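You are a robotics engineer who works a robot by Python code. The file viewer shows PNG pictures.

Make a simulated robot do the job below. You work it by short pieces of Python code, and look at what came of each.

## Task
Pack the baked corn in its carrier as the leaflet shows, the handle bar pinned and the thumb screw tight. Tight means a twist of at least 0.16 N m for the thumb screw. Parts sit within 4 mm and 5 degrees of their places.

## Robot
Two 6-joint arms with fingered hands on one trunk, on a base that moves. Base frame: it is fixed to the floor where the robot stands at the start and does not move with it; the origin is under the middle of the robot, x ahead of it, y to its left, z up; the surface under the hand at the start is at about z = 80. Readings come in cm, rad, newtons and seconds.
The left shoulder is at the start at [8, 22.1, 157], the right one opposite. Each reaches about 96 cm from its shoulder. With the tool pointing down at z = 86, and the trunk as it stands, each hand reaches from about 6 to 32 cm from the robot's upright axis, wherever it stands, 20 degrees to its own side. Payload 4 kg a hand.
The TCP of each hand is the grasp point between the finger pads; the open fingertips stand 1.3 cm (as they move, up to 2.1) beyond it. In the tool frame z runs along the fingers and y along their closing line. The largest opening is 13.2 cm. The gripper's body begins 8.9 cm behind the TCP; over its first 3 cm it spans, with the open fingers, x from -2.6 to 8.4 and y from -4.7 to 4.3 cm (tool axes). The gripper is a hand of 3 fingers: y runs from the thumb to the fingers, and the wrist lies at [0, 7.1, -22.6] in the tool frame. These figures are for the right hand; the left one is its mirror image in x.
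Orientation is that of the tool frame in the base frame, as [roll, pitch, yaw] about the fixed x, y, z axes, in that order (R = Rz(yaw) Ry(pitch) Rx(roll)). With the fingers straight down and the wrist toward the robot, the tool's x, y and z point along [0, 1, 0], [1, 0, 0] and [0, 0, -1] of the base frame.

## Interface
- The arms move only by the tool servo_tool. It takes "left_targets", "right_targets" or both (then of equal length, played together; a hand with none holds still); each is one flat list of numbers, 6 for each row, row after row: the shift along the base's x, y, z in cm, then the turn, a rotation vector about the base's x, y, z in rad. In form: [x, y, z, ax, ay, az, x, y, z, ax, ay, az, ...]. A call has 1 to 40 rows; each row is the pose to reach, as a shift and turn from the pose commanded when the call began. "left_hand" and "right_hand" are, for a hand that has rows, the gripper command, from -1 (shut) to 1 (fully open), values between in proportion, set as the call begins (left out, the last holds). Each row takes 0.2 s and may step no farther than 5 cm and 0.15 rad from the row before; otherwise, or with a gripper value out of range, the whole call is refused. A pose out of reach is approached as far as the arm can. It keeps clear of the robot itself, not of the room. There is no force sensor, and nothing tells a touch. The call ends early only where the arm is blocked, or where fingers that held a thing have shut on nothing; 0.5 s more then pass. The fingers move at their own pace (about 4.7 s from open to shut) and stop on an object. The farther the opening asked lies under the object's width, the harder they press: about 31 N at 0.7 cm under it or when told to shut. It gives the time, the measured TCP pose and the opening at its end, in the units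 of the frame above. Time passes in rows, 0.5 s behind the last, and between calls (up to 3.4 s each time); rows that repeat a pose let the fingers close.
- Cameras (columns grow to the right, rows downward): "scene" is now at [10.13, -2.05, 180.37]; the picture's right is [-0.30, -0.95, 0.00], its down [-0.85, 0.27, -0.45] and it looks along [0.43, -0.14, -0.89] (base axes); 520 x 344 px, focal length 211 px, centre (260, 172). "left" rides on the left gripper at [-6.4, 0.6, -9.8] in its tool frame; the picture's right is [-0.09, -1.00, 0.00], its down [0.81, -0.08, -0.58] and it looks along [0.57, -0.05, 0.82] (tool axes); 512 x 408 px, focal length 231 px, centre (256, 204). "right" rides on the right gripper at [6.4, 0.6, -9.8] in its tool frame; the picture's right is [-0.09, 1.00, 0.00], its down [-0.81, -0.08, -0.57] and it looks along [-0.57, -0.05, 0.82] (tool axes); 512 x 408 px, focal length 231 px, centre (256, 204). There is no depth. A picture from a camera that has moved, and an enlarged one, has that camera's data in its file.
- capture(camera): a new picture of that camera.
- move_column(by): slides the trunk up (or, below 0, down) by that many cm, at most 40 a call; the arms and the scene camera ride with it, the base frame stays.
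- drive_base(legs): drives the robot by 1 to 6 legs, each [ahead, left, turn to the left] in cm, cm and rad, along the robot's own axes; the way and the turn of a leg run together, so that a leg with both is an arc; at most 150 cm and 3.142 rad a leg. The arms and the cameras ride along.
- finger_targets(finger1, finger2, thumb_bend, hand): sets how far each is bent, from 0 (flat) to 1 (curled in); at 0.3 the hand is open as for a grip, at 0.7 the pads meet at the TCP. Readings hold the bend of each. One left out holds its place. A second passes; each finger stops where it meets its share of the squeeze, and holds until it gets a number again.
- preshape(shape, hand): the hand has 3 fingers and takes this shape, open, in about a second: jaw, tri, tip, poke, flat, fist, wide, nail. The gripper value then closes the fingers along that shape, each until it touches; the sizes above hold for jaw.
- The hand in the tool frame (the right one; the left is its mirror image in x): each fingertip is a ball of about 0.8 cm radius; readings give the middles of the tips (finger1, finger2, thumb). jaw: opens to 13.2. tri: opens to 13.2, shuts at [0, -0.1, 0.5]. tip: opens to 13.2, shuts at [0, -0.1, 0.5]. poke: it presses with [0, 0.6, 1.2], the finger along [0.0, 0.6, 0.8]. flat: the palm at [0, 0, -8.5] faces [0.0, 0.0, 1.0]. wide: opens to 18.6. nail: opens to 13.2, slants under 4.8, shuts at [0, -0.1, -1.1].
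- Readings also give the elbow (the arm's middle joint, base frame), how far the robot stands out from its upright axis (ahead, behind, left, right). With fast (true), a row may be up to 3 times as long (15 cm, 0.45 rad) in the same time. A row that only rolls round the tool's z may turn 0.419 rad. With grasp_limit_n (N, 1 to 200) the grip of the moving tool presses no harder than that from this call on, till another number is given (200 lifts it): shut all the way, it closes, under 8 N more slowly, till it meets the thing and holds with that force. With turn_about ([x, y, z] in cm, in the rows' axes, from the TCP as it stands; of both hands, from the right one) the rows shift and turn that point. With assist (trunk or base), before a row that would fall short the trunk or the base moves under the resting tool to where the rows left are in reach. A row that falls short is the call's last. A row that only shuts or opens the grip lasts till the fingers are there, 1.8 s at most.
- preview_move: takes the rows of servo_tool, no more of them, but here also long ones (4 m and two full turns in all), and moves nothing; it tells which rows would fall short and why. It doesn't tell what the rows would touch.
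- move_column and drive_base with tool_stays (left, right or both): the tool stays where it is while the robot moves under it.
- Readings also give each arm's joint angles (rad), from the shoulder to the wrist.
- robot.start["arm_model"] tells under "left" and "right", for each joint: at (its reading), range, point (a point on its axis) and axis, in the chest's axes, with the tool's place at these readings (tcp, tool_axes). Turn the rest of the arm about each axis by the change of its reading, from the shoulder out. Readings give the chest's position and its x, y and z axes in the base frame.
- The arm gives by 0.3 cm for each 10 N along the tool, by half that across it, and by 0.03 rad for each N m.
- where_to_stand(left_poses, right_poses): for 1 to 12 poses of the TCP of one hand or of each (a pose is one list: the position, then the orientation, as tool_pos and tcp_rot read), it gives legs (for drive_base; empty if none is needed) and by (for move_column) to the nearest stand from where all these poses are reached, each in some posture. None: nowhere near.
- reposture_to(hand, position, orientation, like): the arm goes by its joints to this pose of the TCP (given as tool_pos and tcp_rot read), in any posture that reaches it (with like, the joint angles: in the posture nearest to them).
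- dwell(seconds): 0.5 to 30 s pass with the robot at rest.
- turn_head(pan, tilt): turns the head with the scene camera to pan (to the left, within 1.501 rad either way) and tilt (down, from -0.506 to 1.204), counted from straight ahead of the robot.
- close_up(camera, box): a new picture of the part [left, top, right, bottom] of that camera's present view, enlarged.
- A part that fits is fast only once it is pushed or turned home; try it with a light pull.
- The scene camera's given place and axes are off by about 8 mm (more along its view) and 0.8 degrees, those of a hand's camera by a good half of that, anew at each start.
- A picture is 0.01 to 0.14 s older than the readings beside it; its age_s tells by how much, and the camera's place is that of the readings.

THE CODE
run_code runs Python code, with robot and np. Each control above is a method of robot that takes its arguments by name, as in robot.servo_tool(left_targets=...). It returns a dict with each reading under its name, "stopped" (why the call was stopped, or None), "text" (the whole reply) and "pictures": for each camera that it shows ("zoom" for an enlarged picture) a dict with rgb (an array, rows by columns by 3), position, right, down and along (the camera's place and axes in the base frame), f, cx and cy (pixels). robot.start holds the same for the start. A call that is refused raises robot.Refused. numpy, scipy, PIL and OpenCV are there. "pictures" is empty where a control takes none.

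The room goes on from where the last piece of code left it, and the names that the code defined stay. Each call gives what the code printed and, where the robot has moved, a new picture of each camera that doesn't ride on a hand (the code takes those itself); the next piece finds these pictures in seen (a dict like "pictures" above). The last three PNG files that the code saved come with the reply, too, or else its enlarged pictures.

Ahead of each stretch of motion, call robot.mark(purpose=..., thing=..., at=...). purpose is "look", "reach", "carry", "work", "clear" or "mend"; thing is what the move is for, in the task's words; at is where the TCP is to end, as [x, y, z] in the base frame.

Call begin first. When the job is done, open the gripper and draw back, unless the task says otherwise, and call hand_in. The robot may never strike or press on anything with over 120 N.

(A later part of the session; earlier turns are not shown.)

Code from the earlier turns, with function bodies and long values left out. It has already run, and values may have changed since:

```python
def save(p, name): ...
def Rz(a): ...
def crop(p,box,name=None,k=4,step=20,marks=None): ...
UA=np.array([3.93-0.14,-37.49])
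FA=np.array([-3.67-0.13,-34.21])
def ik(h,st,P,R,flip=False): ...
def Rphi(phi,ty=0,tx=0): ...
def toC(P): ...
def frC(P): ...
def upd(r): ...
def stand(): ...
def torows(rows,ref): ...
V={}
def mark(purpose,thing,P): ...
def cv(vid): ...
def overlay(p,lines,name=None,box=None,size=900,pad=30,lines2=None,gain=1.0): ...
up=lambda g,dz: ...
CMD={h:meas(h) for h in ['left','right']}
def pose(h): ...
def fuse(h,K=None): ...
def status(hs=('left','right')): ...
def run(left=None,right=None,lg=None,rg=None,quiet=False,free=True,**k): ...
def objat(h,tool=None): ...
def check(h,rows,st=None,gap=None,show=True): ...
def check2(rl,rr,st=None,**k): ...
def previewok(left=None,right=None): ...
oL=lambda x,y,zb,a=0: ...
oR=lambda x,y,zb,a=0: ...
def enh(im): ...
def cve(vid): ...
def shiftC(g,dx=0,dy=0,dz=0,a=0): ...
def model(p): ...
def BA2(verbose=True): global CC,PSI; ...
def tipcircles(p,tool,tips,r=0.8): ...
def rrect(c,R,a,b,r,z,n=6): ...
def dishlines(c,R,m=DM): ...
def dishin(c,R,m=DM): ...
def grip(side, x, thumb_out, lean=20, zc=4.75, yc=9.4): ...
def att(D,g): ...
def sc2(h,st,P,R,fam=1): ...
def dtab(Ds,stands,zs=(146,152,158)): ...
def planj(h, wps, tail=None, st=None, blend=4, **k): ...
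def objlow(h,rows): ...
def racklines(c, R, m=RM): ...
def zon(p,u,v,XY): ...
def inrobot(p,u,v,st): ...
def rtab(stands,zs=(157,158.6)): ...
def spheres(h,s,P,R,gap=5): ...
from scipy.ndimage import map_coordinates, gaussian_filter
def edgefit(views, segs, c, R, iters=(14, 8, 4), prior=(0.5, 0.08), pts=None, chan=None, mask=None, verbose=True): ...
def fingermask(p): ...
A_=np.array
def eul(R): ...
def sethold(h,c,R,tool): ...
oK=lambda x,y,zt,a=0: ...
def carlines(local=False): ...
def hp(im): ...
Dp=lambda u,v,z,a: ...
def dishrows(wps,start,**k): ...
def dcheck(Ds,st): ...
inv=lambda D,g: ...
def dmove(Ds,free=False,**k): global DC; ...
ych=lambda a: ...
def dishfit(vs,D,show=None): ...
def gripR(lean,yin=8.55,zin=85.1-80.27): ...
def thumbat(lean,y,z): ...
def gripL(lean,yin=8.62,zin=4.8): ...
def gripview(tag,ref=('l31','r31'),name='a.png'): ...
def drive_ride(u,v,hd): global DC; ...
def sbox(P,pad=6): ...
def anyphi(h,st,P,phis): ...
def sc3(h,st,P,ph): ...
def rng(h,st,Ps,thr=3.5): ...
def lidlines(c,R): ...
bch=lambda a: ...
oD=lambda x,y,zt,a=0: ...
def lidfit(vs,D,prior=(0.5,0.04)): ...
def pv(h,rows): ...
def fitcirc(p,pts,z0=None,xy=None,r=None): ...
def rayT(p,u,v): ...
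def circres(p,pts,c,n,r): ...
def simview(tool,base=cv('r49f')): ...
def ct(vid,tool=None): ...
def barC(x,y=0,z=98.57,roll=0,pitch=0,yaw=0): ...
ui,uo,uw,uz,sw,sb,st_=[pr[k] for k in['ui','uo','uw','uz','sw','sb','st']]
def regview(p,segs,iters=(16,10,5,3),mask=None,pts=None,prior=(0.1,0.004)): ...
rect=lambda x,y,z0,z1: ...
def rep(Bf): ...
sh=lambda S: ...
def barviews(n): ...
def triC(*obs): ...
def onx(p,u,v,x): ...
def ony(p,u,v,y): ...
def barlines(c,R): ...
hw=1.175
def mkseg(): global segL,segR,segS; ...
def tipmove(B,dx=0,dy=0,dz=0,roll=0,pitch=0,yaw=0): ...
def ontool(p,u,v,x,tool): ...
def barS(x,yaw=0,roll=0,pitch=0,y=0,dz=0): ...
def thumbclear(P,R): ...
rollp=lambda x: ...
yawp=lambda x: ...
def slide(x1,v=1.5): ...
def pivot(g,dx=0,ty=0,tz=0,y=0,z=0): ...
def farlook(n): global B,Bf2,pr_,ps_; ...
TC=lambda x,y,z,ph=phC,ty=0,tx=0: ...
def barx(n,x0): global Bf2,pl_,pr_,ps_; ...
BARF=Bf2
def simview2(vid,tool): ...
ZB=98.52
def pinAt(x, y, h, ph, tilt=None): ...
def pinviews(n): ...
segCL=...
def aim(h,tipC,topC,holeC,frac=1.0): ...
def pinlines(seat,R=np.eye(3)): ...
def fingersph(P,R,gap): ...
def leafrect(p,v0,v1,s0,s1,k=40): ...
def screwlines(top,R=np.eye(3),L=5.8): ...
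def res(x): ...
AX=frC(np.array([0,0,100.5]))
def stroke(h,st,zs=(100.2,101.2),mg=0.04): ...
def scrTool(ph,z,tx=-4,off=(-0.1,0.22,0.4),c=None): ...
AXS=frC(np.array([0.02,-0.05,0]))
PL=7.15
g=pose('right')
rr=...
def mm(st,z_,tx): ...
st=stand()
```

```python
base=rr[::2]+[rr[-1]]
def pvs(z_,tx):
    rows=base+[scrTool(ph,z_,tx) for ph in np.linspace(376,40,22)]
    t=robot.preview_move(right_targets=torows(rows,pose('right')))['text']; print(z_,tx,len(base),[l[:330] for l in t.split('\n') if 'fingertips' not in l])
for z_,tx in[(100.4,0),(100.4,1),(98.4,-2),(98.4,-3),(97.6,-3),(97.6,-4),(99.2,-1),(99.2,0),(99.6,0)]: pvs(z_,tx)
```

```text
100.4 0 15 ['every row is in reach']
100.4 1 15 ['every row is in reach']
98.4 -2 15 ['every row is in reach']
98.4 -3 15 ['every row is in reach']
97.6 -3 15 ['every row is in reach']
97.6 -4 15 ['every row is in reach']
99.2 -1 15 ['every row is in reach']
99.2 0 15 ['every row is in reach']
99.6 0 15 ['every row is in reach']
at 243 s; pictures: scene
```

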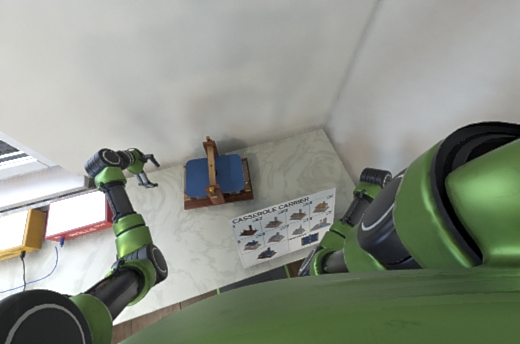

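```python
mark('carry','thumb screw',pinAt(0,0,-5,374)[0])
r=upd(robot.move_column(by=2.0))
for h in CMD: CMD[h]=up(CMD[h],2.0)
status()
for h in CMD: fuse(h,0.5)
g=pose('right')
rr=planj('right',[((58,-31,106),Rphi(250,0,-10)),((71,-6,108),Rphi(310,0,-3)),pinAt(0,-3,2.8,368)],tail=[pinAt(0.02,-0.05,2.0,374),pinAt(0.02,-0.05,0.7,374)],blend=3)
check2([pose('left')],rr); ok=previewok(right=rr)
if ok:
    r=run(right=rr)
    pinviews(81)
    pl_=regview(ct('l81'),segCL,iters=(16,8,3),prior=(0.2,0.004))
    S_=objat('right',pose('right'))
    overlay(ct('r81'),screwlines(*S_,L=5.6),'a.png',size=1020,box=[0,0,1020,840],lines2=barlines(*BARF));
    overlay(pl_,screwlines(*S_,L=5.6),'b.png',size=1100,box=[550,0,1150,900],lines2=barlines(*BARF),gain=1.4);
    overlay(cv('s81'),screwlines(*S_,L=5.6),'c.png',size=900,box=[100,100,400,400],lines2=barlines(*BARF));
```

```text
t 243.8 stopped None stand [ 19.94  19.92  -0.   158.58]
  left [ 79.44  47.09 103.  ] [344.92  11.92  -0.03] err [-0.05 -0.09  0.01] [ 0.09  0.   -0.06] open 7.41 q [ 0.24  0.24  0.    1.51  0.5  -1.21  2.66]
  right [ 39.92 -30.5   97.65] [204.65   0.11   0.03] err [ 0.08  0.03 -0.06] [ 0.04  0.04 -0.23] open 2.53 q [ 0.96 -0.19  0.    1.85 -0.7  -1.76 -1.49]
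left 1 rows; margin 0.34 jump 0.00 zmin 101.4 {'wall': 11.7, 'leaf': 22.4, 'upr': 19.0, 'dow': 14.0}  q_end [ 0.25  0.24  0.    1.5   0.5  -1.22  2.66]
right 27 rows; margin 0.14 jump 0.09 zmin 96.6 {'wall': 8.7, 'leaf': 6.7, 'upr': 8.6, 'dow': 16.8} ('obj', {'wall': 14.8, 'leaf': 10.7, 'upr': 10.3, 'dow': 12.3}) q_end [-0.51  0.35  0.    1.46 -0.18 -1.16 -2.86]
arm-arm 18.5
['every row is in reach']
t 250.3 stopped None stand [ 20.23  20.14  -0.   158.43]
  right [ 78.92  23.99 106.25] [14.09 -0.17 -1.47] err [0.09 0.04 0.1 ] [0.09 0.   0.09] open 2.53 q [-0.5   0.34  0.    1.47 -0.17 -1.16 -2.87]
edgefit n [184] median res 0.44 d [ 0.19 -0.05 -0.  ] [-0.05  0.06  0.05]
at 250 s; pictures: scene, a.png, b.png, c.png
```

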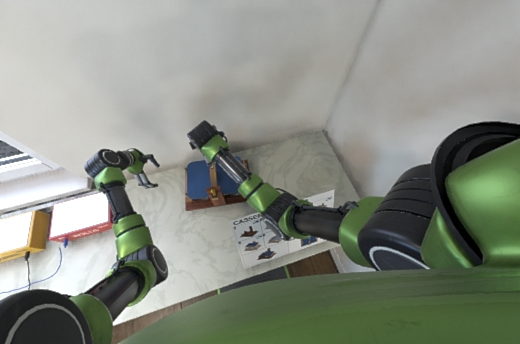

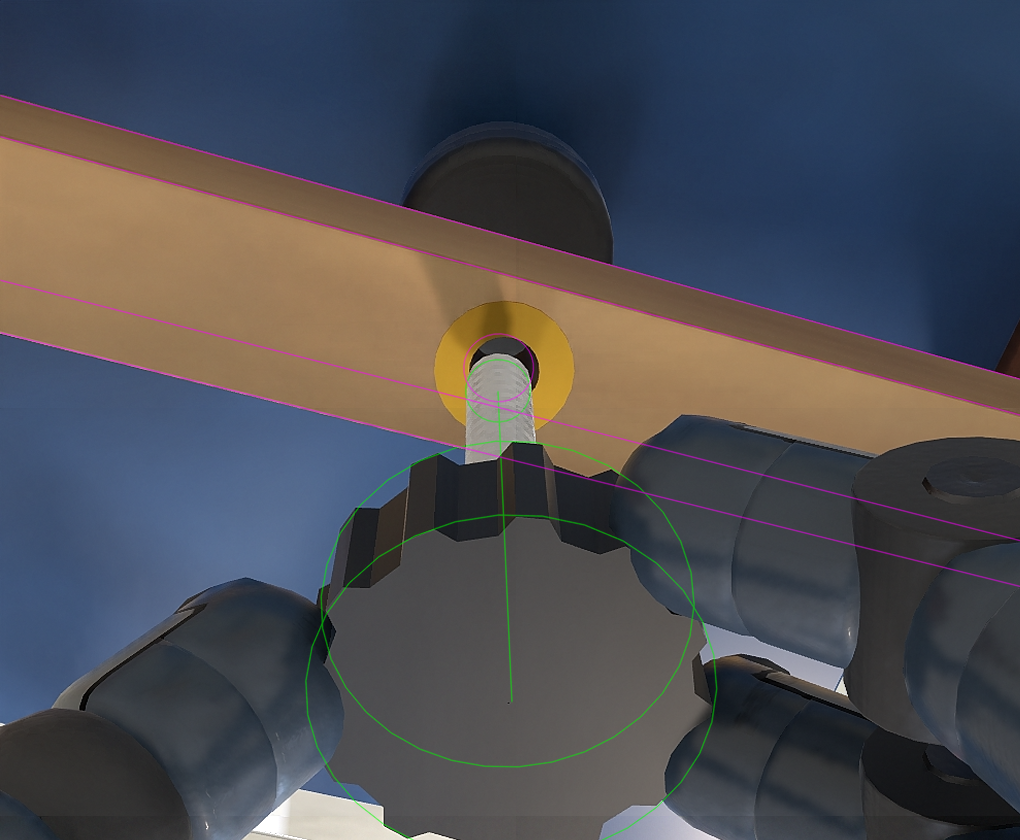

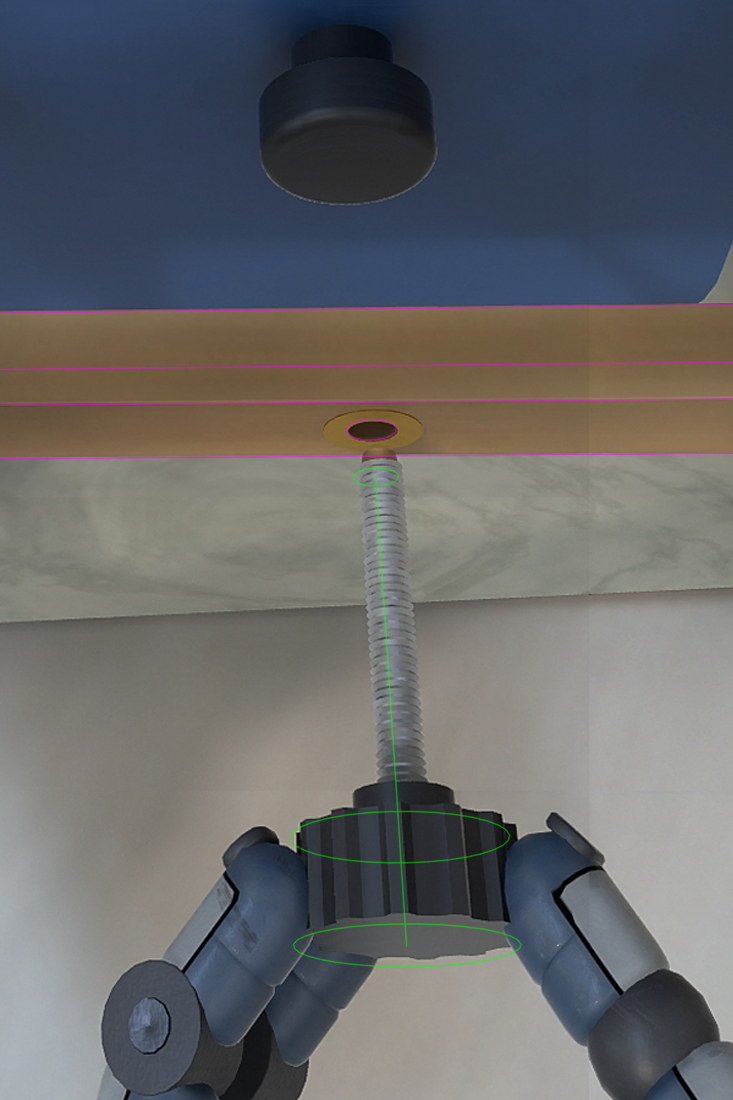

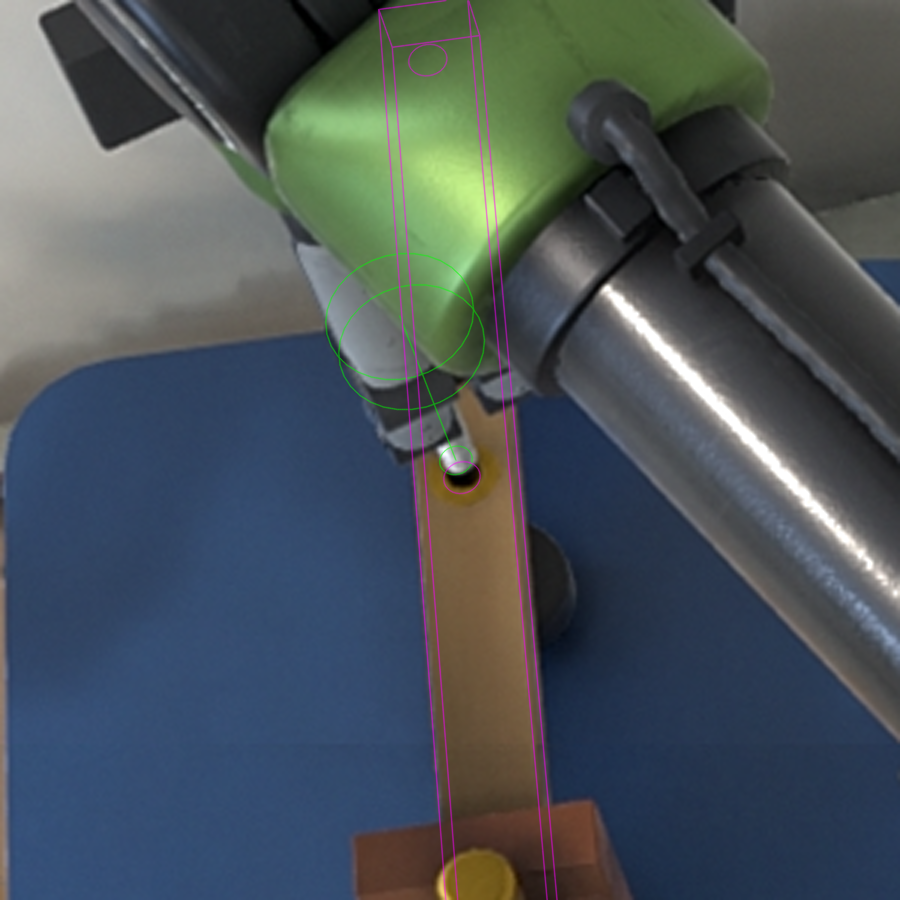

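```python
segCM=[A_([[-4,hw-.03,ZB],[-3,hw-.03,ZB]]),A_([[1,hw-.02,ZB],[6,hw-.02,ZB]]),A_([[-5,-hw-.03,sb],[6,-hw-.02,sb]]),A_([[-5,-hw-.03,ZB],[6,-hw-.02,ZB]])]
pr_=regview(ct('r81'),segCM[1:],iters=(8,4,3),prior=(0.2,0.002),pts=[(0,[0.02,-0.025,ZB+.02-98],504.5,369.5)])
q=dict(pl_); q['rgb']=np.clip(255*(q['rgb']/255.)**0.6,0,255); crop(q,[790,320,970,810],'b.png',k=3,step=20)
crop(pr_,[420,290,590,480],'c.png',k=5,step=10);
```

```text
edgefit n [66] median res 0.05 d [ 0.02 -0.02  0.09] [-0.79 -0.01  0.03]
at 250 s; pictures: b.png, c.png
```

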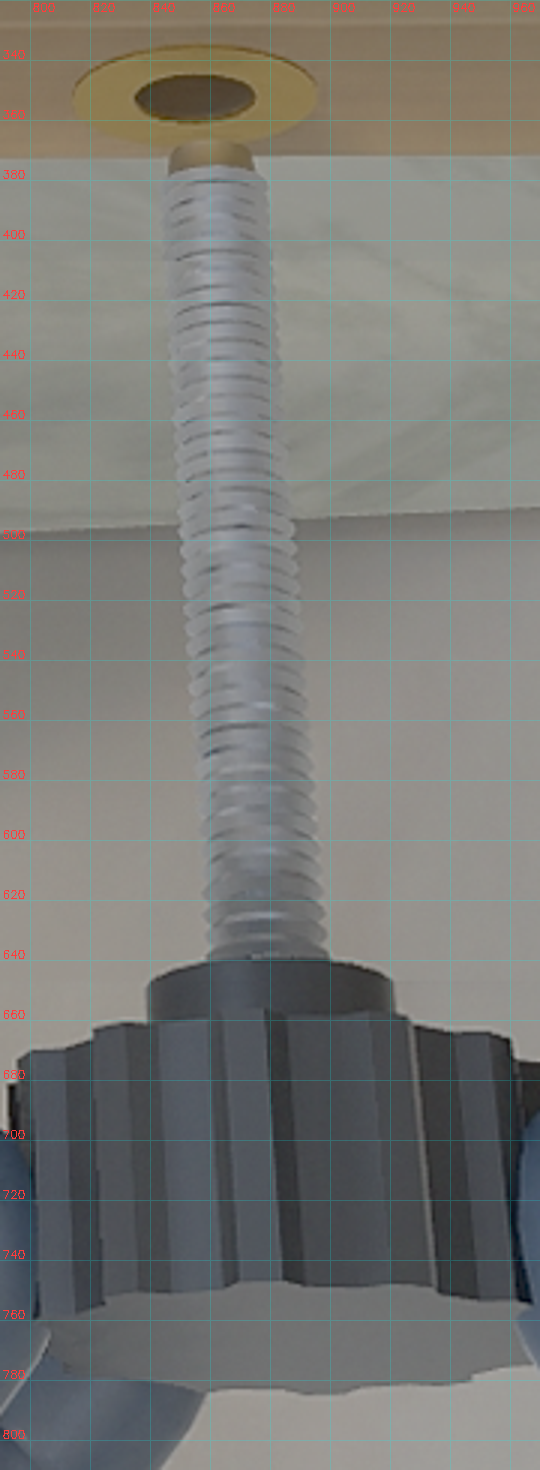

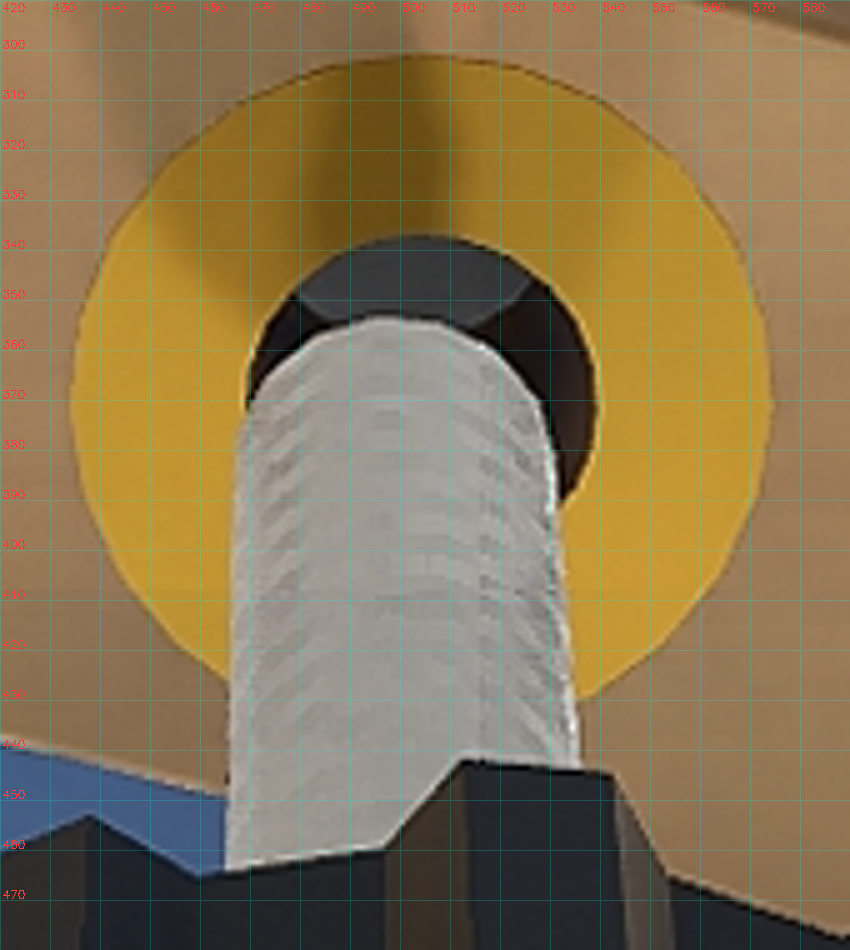

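```python
H_=triC((pr_,504.4,370),(pl_,855.2,352.8)); T1=triC((pr_,499,384),(pl_,861.5,381)); T4=triC((pr_,508.5,703),(pl_,884,767))
print(H_,T1,T4,sep='\n')
print('tip end',ony(pl_,860.5,371.5,T1[0][1]),'shoulder',ony(pl_,880,650,T4[0][1]),'head bottom',ony(pl_,881,678,T4[0][1]))
print('knob top',ony(pl_,550+348/1.222,160/1.222,0),'nails',ony(pl_,550+555/1.222,813/1.222,0.9),ony(pl_,550+262/1.222,827/1.222,0.3))
print(toC(pose('right')[0]))
```

```text
(array([-0.014, -0.046, 98.554]), array([0.061, 0.061]))
(array([ 0.08 , -0.077, 99.17 ]), array([0.065, 0.065]))
(array([  0.064,  -0.094, 106.274]), array([0.015, 0.015]))
tip end [ 0.138 -0.077 98.952] shoulder [  0.151  -0.094 104.367] head bottom [  0.133  -0.094 104.84 ]
knob top [-0.1    0.    92.948] nails [  2.351   0.9   104.838] [ -2.083   0.3   104.909]
[  0.313  -0.125 106.178]
at 250 s; pictures: none, as the robot has not moved
```

```python
g=aim('right',T1[0],T4[0],H_[0])
rr=[up(g,-d) for d in(0.05,0.2,0.45,0.8)]
mark('carry','thumb screw',up(g,-5.5)[0])
r=run(right=rr,free=False)
def scrlook(n,box=[700,0,1050,800]):
    global pl_
    pinviews(n); pl_=regview(ct('l%d'%n),segCL[:4],iters=(16,8,3),prior=(0.2,0.004))
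    q=dict(pl_); q['rgb']=np.clip(255*(q['rgb']/255.)**0.6,0,255); crop(q,box,'b.png',k=1300/(box[3]-box[1]),step=50); save(V['r%d'%n],'a.png')
scrlook(82)
```

```text
t 251.6 stopped None stand [ 20.24  20.14  -0.   158.43]
  right [ 78.81  23.9  105.34] [14.09 -0.17 -1.47] err [ 0.03 -0.12 -0.04] [ 0.19 -0.14  0.07] open 2.53 q [-0.5   0.34  0.    1.46 -0.18 -1.14 -2.86]
edgefit n [96] median res 0.38 d [ 0.19 -0.02 -0.06] [ 0.15 -0.05  0.01]
at 252 s; pictures: scene, b.png, a.png
```

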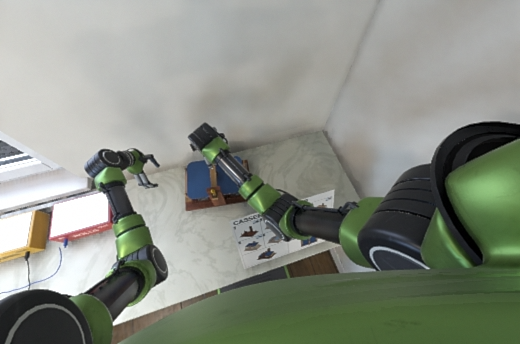

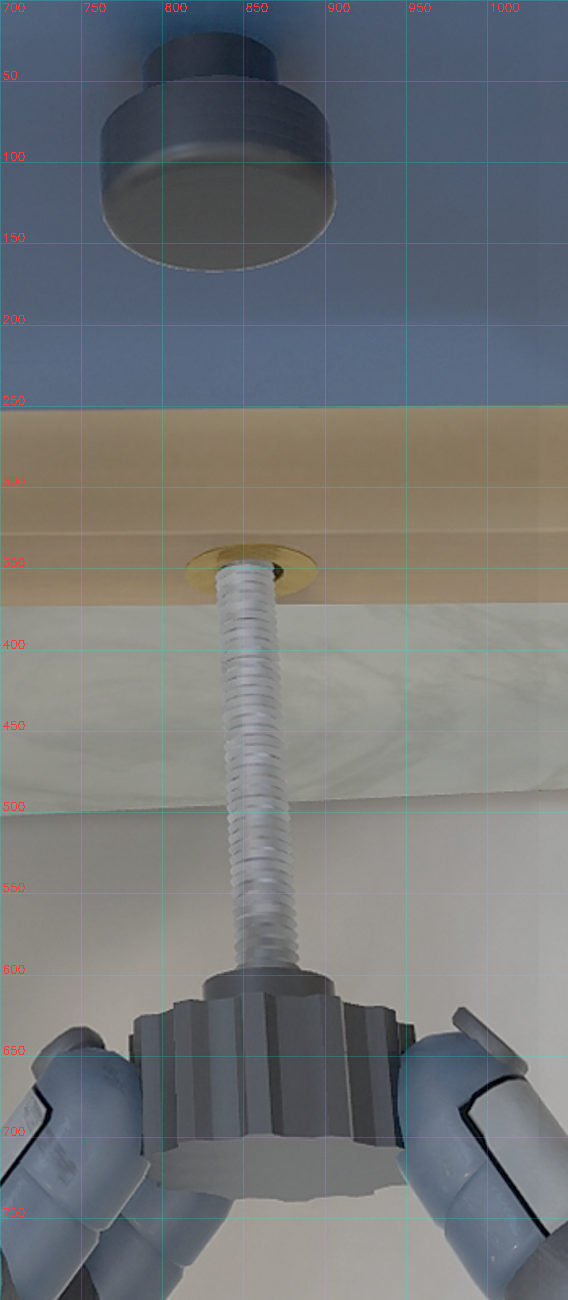

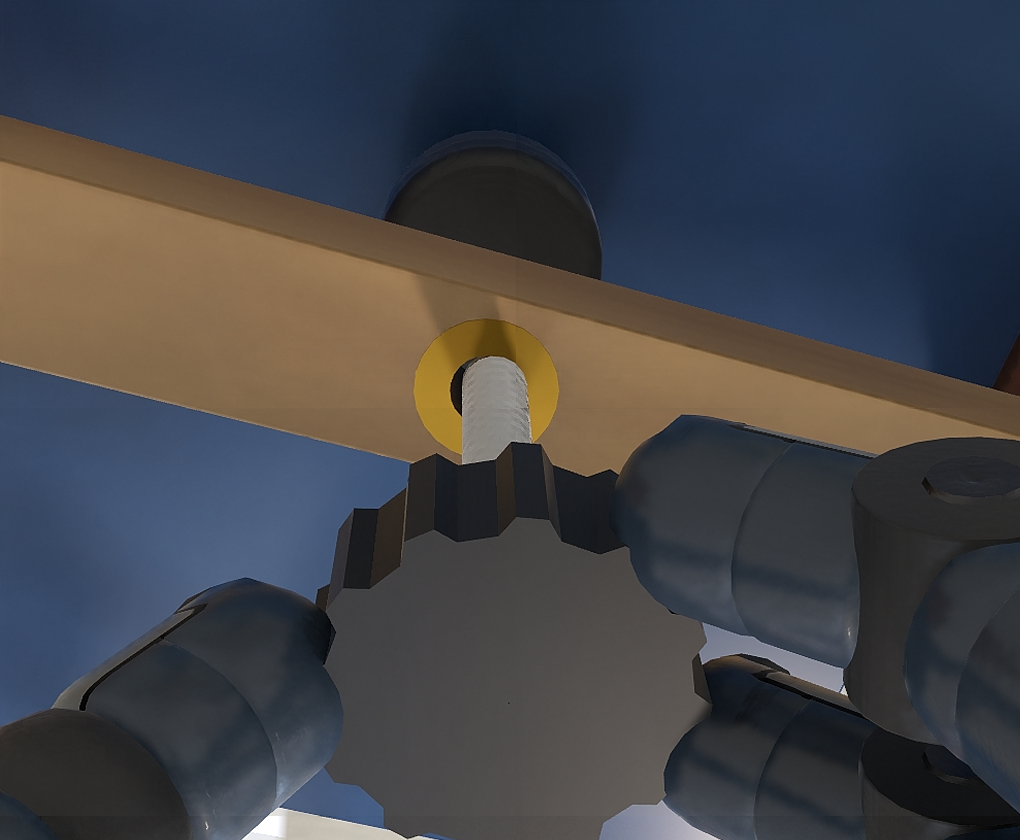

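```python
g=shiftC(pose('right'),0.11,0.03,0)
rr=[up(g,-d) for d in(0.15,0.5,0.9)]
r=run(right=rr,free=False)
scrlook(83)
```

```text
t 252.5 stopped None stand [ 20.23  20.14  -0.   158.43]
  right [ 78.97  24.12 104.55] [14.09 -0.17 -1.47] err [0.08 0.08 0.07] [ 0.19 -0.14  0.07] open 2.53 q [-0.51  0.34  0.    1.43 -0.18 -1.12 -2.86]
edgefit n [96] median res 0.33 d [ 0.19 -0.03 -0.05] [ 0.14 -0.03 -0.04]
at 253 s; pictures: scene, b.png, a.png
```

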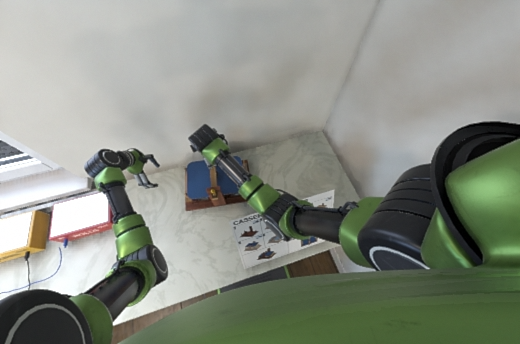

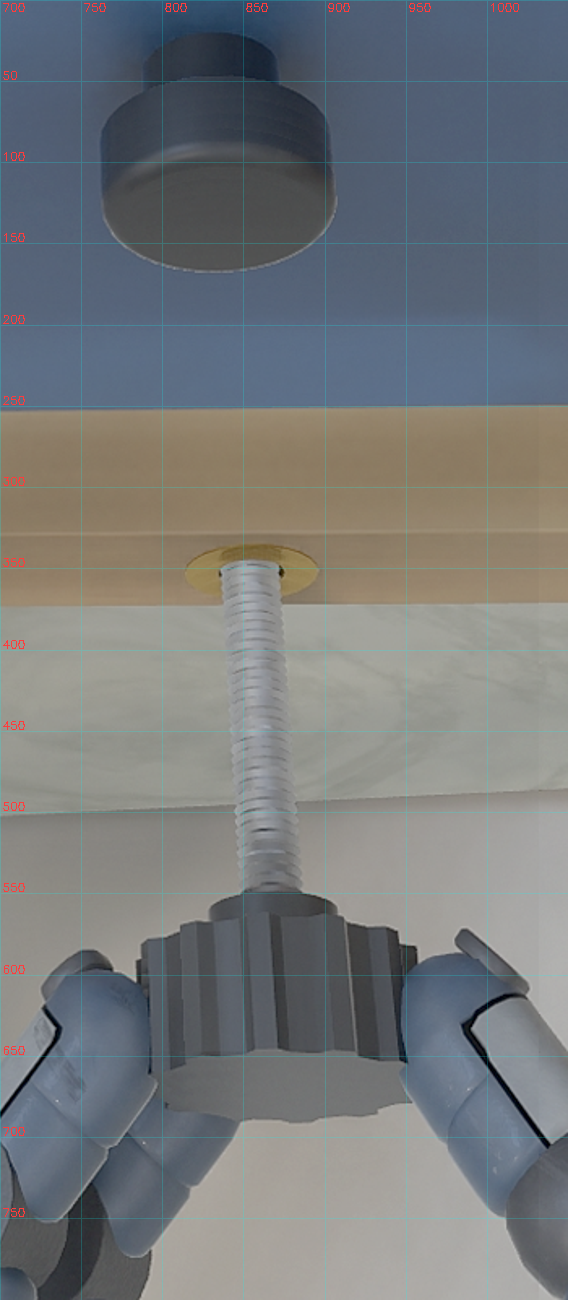

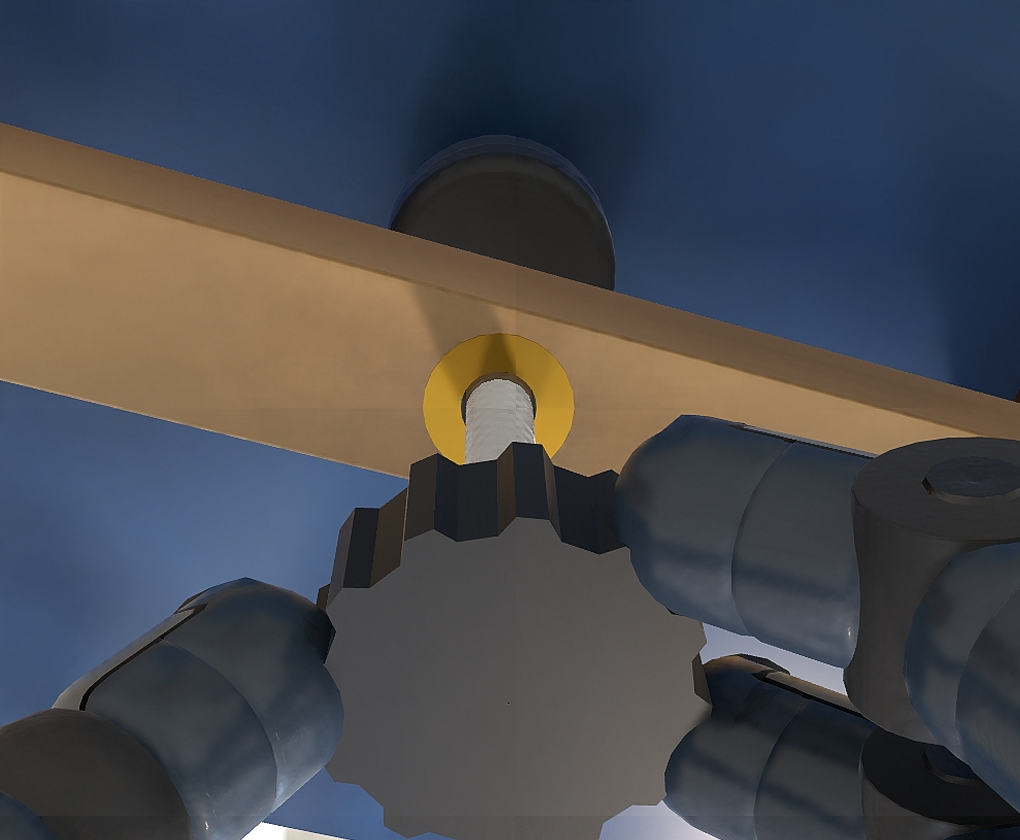

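```python
g=pose('right')
rr=[up(g,-d) for d in(0.5,1.2,1.9,2.5,2.9)]
r=run(right=rr,free=False)
scrlook(84,[700,0,1050,600])
```

```text
t 254.0 stopped None stand [ 20.24  20.14  -0.   158.43]
  right [ 78.94  24.01 101.59] [14.2  -0.11 -1.7 ] err [ 0.05 -0.02  0.01] [0.07 0.07 0.18] open 2.53 q [-0.5   0.34  0.    1.35 -0.18 -1.03 -2.84]
edgefit n [96] median res 0.33 d [ 0.18 -0.03 -0.05] [ 0.13 -0.06 -0.01]
at 254 s; pictures: scene, b.png, a.png
```

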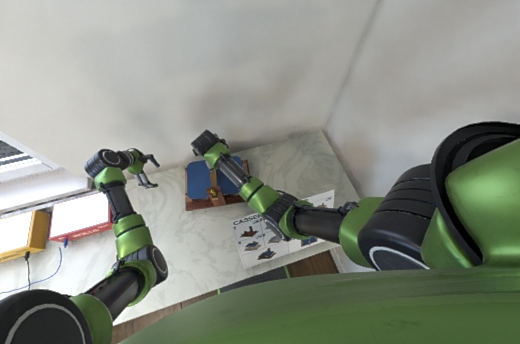

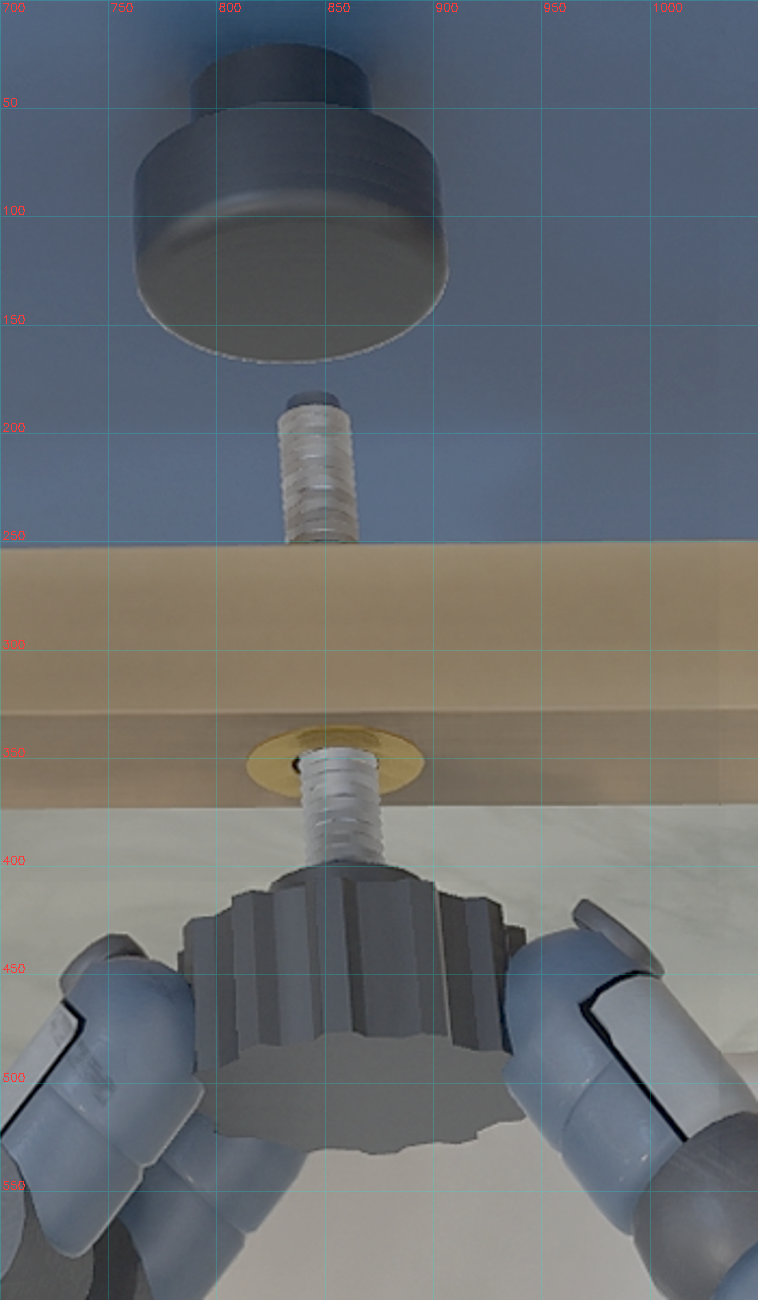

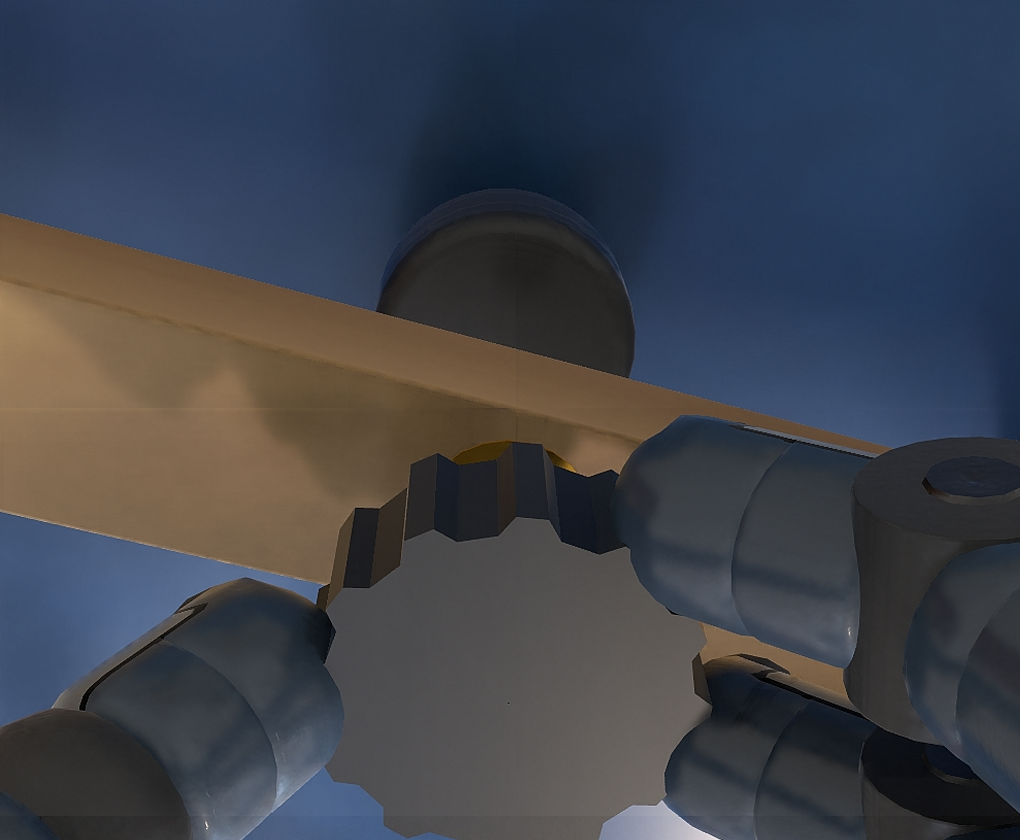

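```python
print('tip',ony(pl_,845,186,-0.05),'top',ony(pl_,863,504.5,-0.05))
g=shiftC(pose('right'),-0.04,0,0)
rr=[up(g,-d) for d in(0.3,0.6,0.85)]
r=run(right=rr,free=False)
scrlook(85,[700,0,1050,600])
```

```text
tip [ 0.067 -0.05  94.508] top [  0.018  -0.05  101.773]
t 254.9 stopped None stand [ 20.21  20.13  -0.01 158.44]
  right [ 78.88  24.1  100.81] [14.2  -0.11 -1.7 ] err [0.03 0.06 0.08] [0.07 0.07 0.18] open 2.54 q [-0.51  0.34  0.    1.32 -0.19 -1.01 -2.83]
edgefit n [97] median res 0.40 d [ 0.19 -0.02 -0.06] [ 0.1  -0.04 -0.  ]
at 255 s; pictures: scene, b.png, a.png
```

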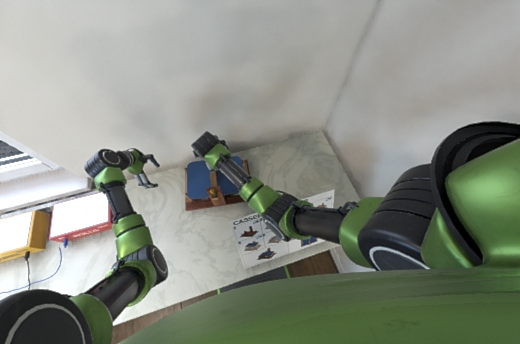

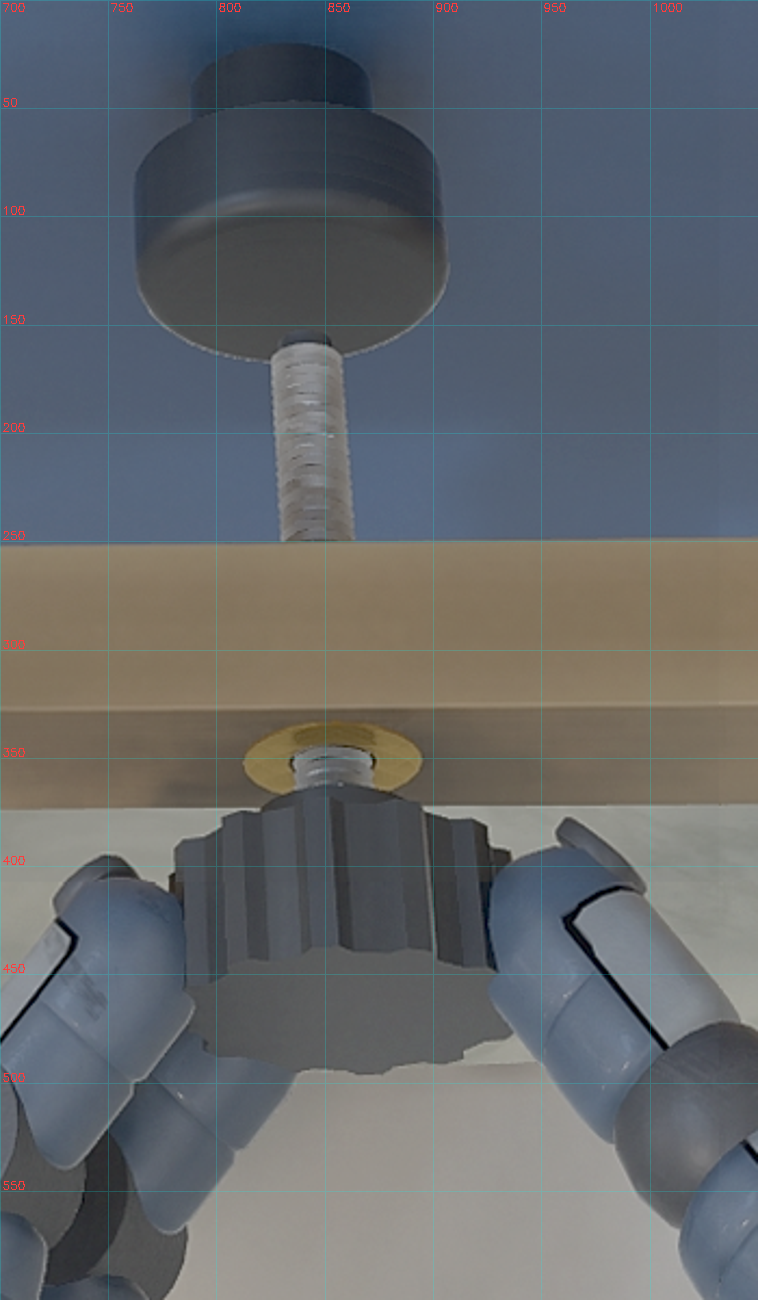

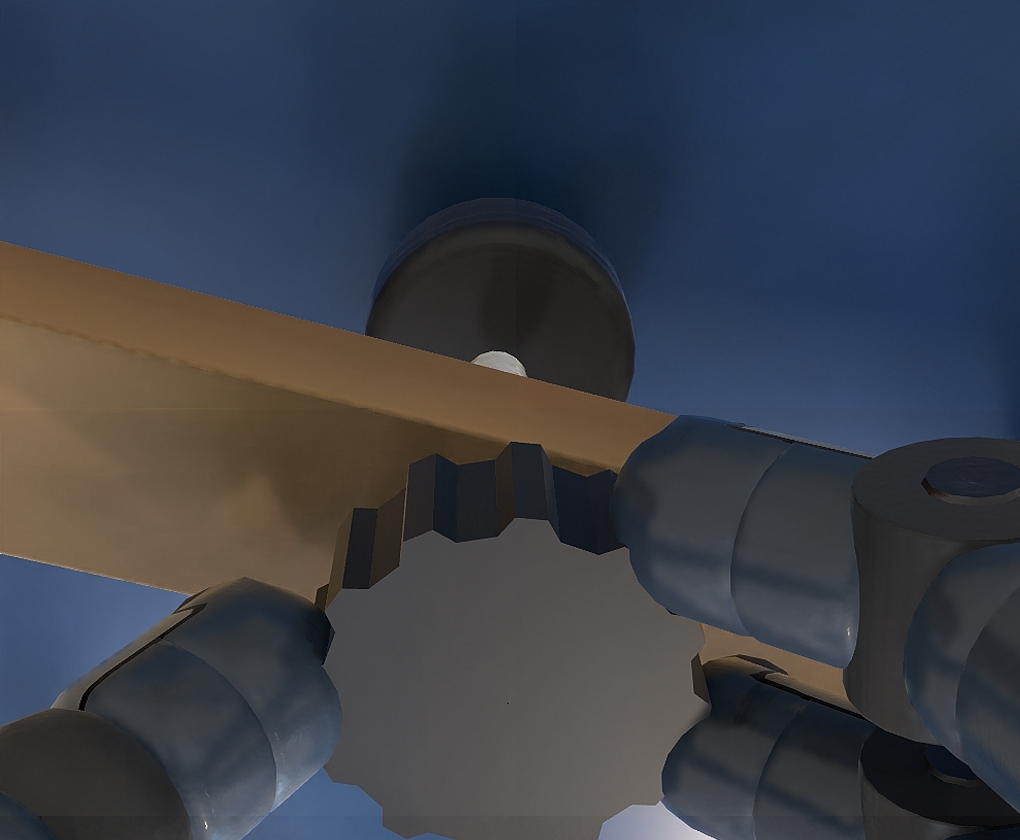

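```python
print('tip',ony(pl_,841,157.5,-0.05),'top',ony(pl_,858,466,-0.05))
def phi_of(R): return np.degrees(np.arctan2(-R[1,1],-R[0,1]))%360
def turnrows(deg,dz,step=8.3,pre=0.0,c=None):
    P,R=pose('right'); c=objat('right',(P,R))[0] if c is None else c
    n=int(np.ceil(abs(deg)/step))+1; w=np.r_[0.5,np.ones(n-2),0.5] if n>2 else np.ones(n); f=np.cumsum(w)/w.sum()
    return [(c+Rz(np.radians(deg*t))@(P-c)+[0,0,dz*t+pre],Rz(np.radians(deg*t))@R) for t in f]
rr=turnrows(-120,-0.06,pre=-0.08); check('right',rr); previewok(right=rr)
mark('work','thumb screw',rr[-1][0])
r=run(right=rr,free=False)
scrlook(86,[700,0,1050,600])
```

```text
tip [ 0.009 -0.05  93.745] top [ -0.043  -0.05  101.021]
right 16 rows; margin 0.10 jump 0.17 zmin 99.2 {'wall': 13.3, 'leaf': 9.5, 'upr': 5.5, 'dow': 15.7} ('obj', {'wall': 20.1, 'leaf': 28.1, 'upr': 10.3, 'dow': 15.7}) q_end [-0.56  0.72  0.    0.68 -0.46 -1.9  -0.78]
['every row is in reach']
t 258.7 stopped None stand [ 20.23  20.18  -0.   158.43]
  right [ 78.49  24.1  100.77] [254.21  -0.23  -1.41] err [0.13 0.1  0.18] [-0.29 -0.13  0.19] open 2.53 q [-0.56  0.72  0.    0.69 -0.46 -1.9  -0.78]
edgefit n [98] median res 0.38 d [ 0.19 -0.04 -0.05] [ 0.14 -0.04 -0.01]
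at 259 s; pictures: scene, b.png, a.png
```

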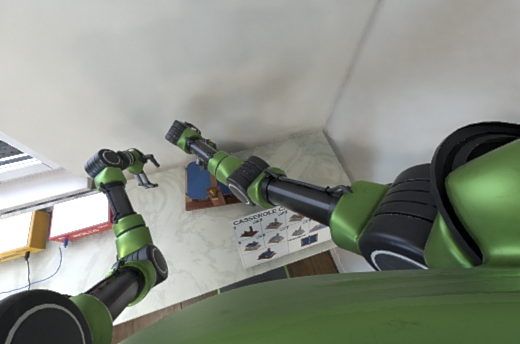

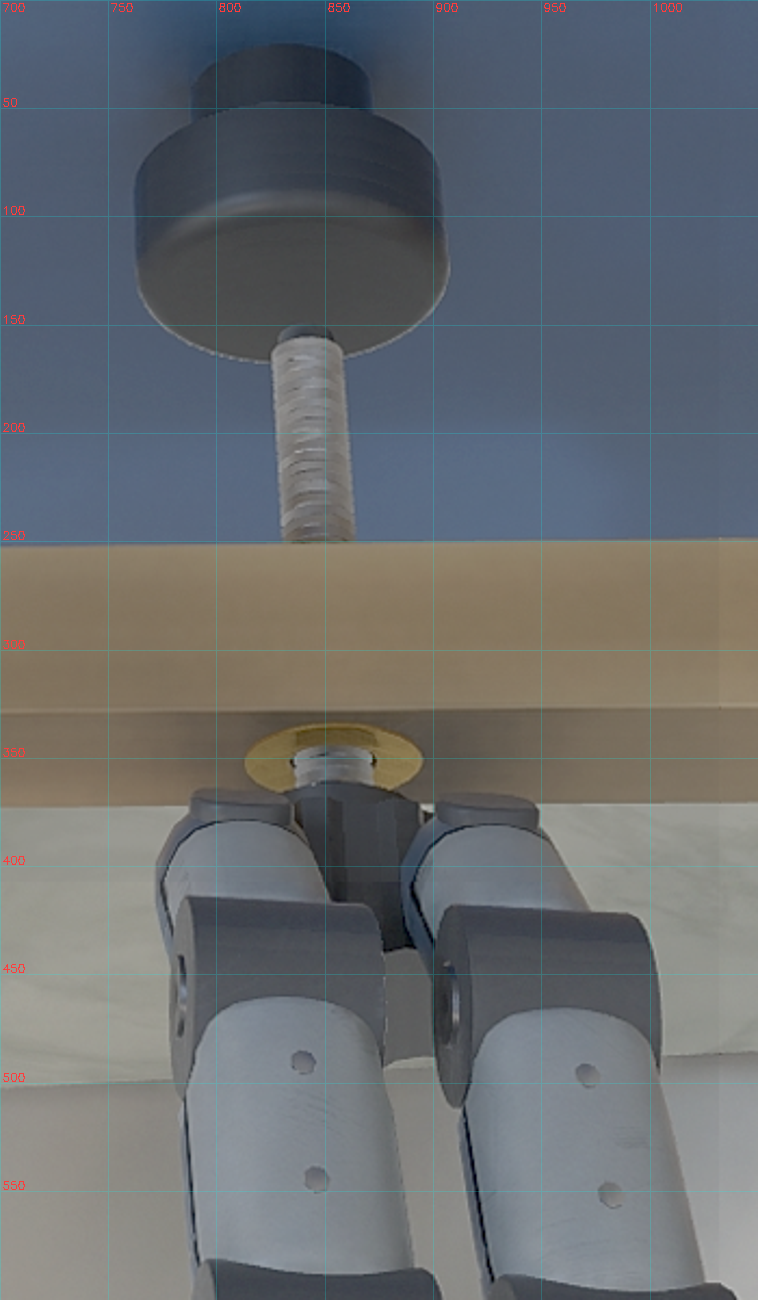

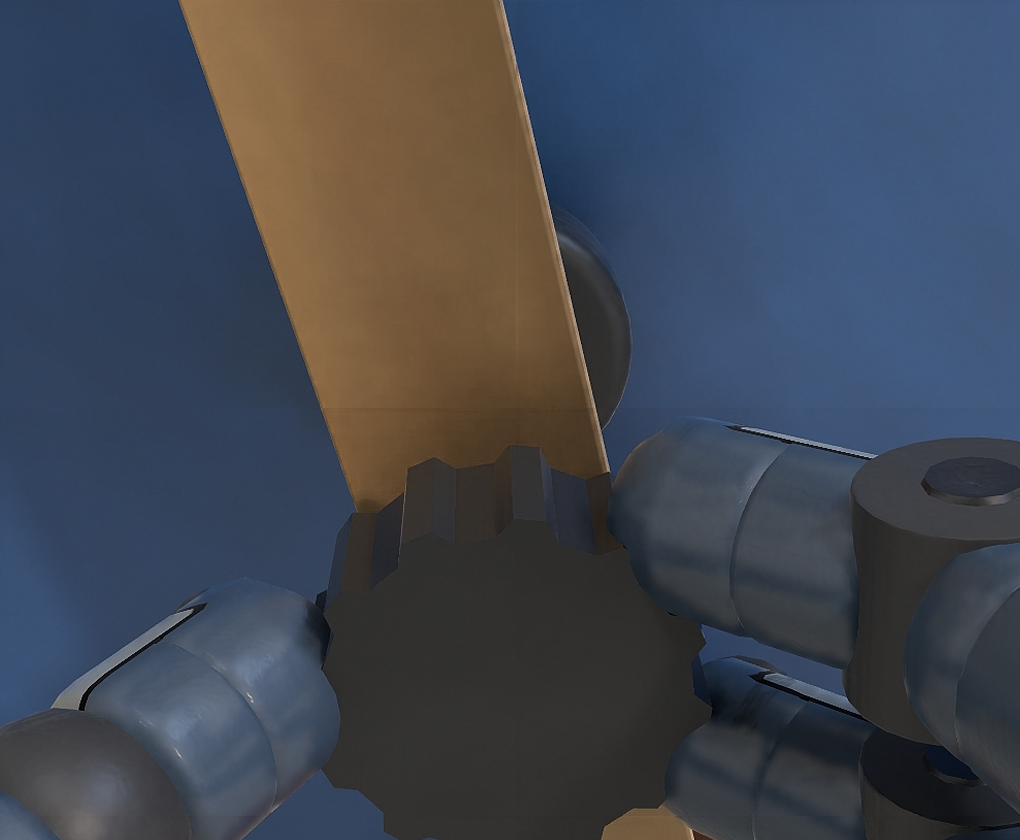

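```python
rr=turnrows(-212,-0.08); check('right',rr); ok=previewok(right=rr)
mark('work','thumb screw',rr[-1][0])
if ok:
    r=run(right=rr,free=False)
    scrlook(87,[700,0,1050,600])
def tipy(n):
    a=np.asarray(V['l%d'%n]['rgb']).astype(float).mean(2)
    pr=gaussian_filter(a[115:175,834:848].mean(1),1); g=np.gradient(pr); i=g.argmax(); i=i+0.5*(g[i-1]-g[i+1])/(g[i-1]-2*g[i]+g[i+1])
    k=np.gradient(gaussian_filter(a[10:35,825:838].mean(1),1)); j=k.argmin(); j=j+0.5*(k[j-1]-k[j+1])/(k[j-1]-2*k[j]+k[j+1])
    b=np.asarray(V['l%d'%n]['rgb']).astype(float)[...,0]; k=np.gradient(gaussian_filter(b[240:265,720:800].mean(1),1)); m=k.argmax(); m=m+0.5*(k[m-1]-k[m+1])/(k[m-1]-2*k[m]+k[m+1])
    return round(115+i,2),round(10+j,2),round(240+m,2)
for n in(85,86,87): print(tipy(n))
```

```text
right 27 rows; margin 0.01 jump 0.17 zmin 99.1 {'wall': 8.6, 'leaf': 9.5, 'upr': 5.5, 'dow': 15.6} ('obj', {'wall': 20.1, 'leaf': 28.2, 'upr': 10.2, 'dow': 15.7}) q_end [-0.45  0.34  0.    1.31  0.21 -1.02  2.8 ]
['every row is in reach']
t 264.6 stopped None stand [ 19.98  20.19  -0.01 158.52]
  right [ 78.87  24.35 100.65] [42.05 -0.17 -1.75] err [-0.01  0.17  0.14] [0.04 0.17 0.03] open 2.57 q [-0.45  0.35  0.    1.31  0.21 -1.02  2.8 ]
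edgefit n [99] median res 0.40 d [ 0.21  0.01 -0.07] [ 0.15 -0.04  0.02]
(np.float64(158.19), np.float64(19.31), np.float64(250.9))
(np.float64(155.42), np.float64(19.7), np.float64(251.13))
(np.float64(150.96), np.float64(17.69), np.float64(247.9))
at 265 s; pictures: scene, b.png, a.png
```

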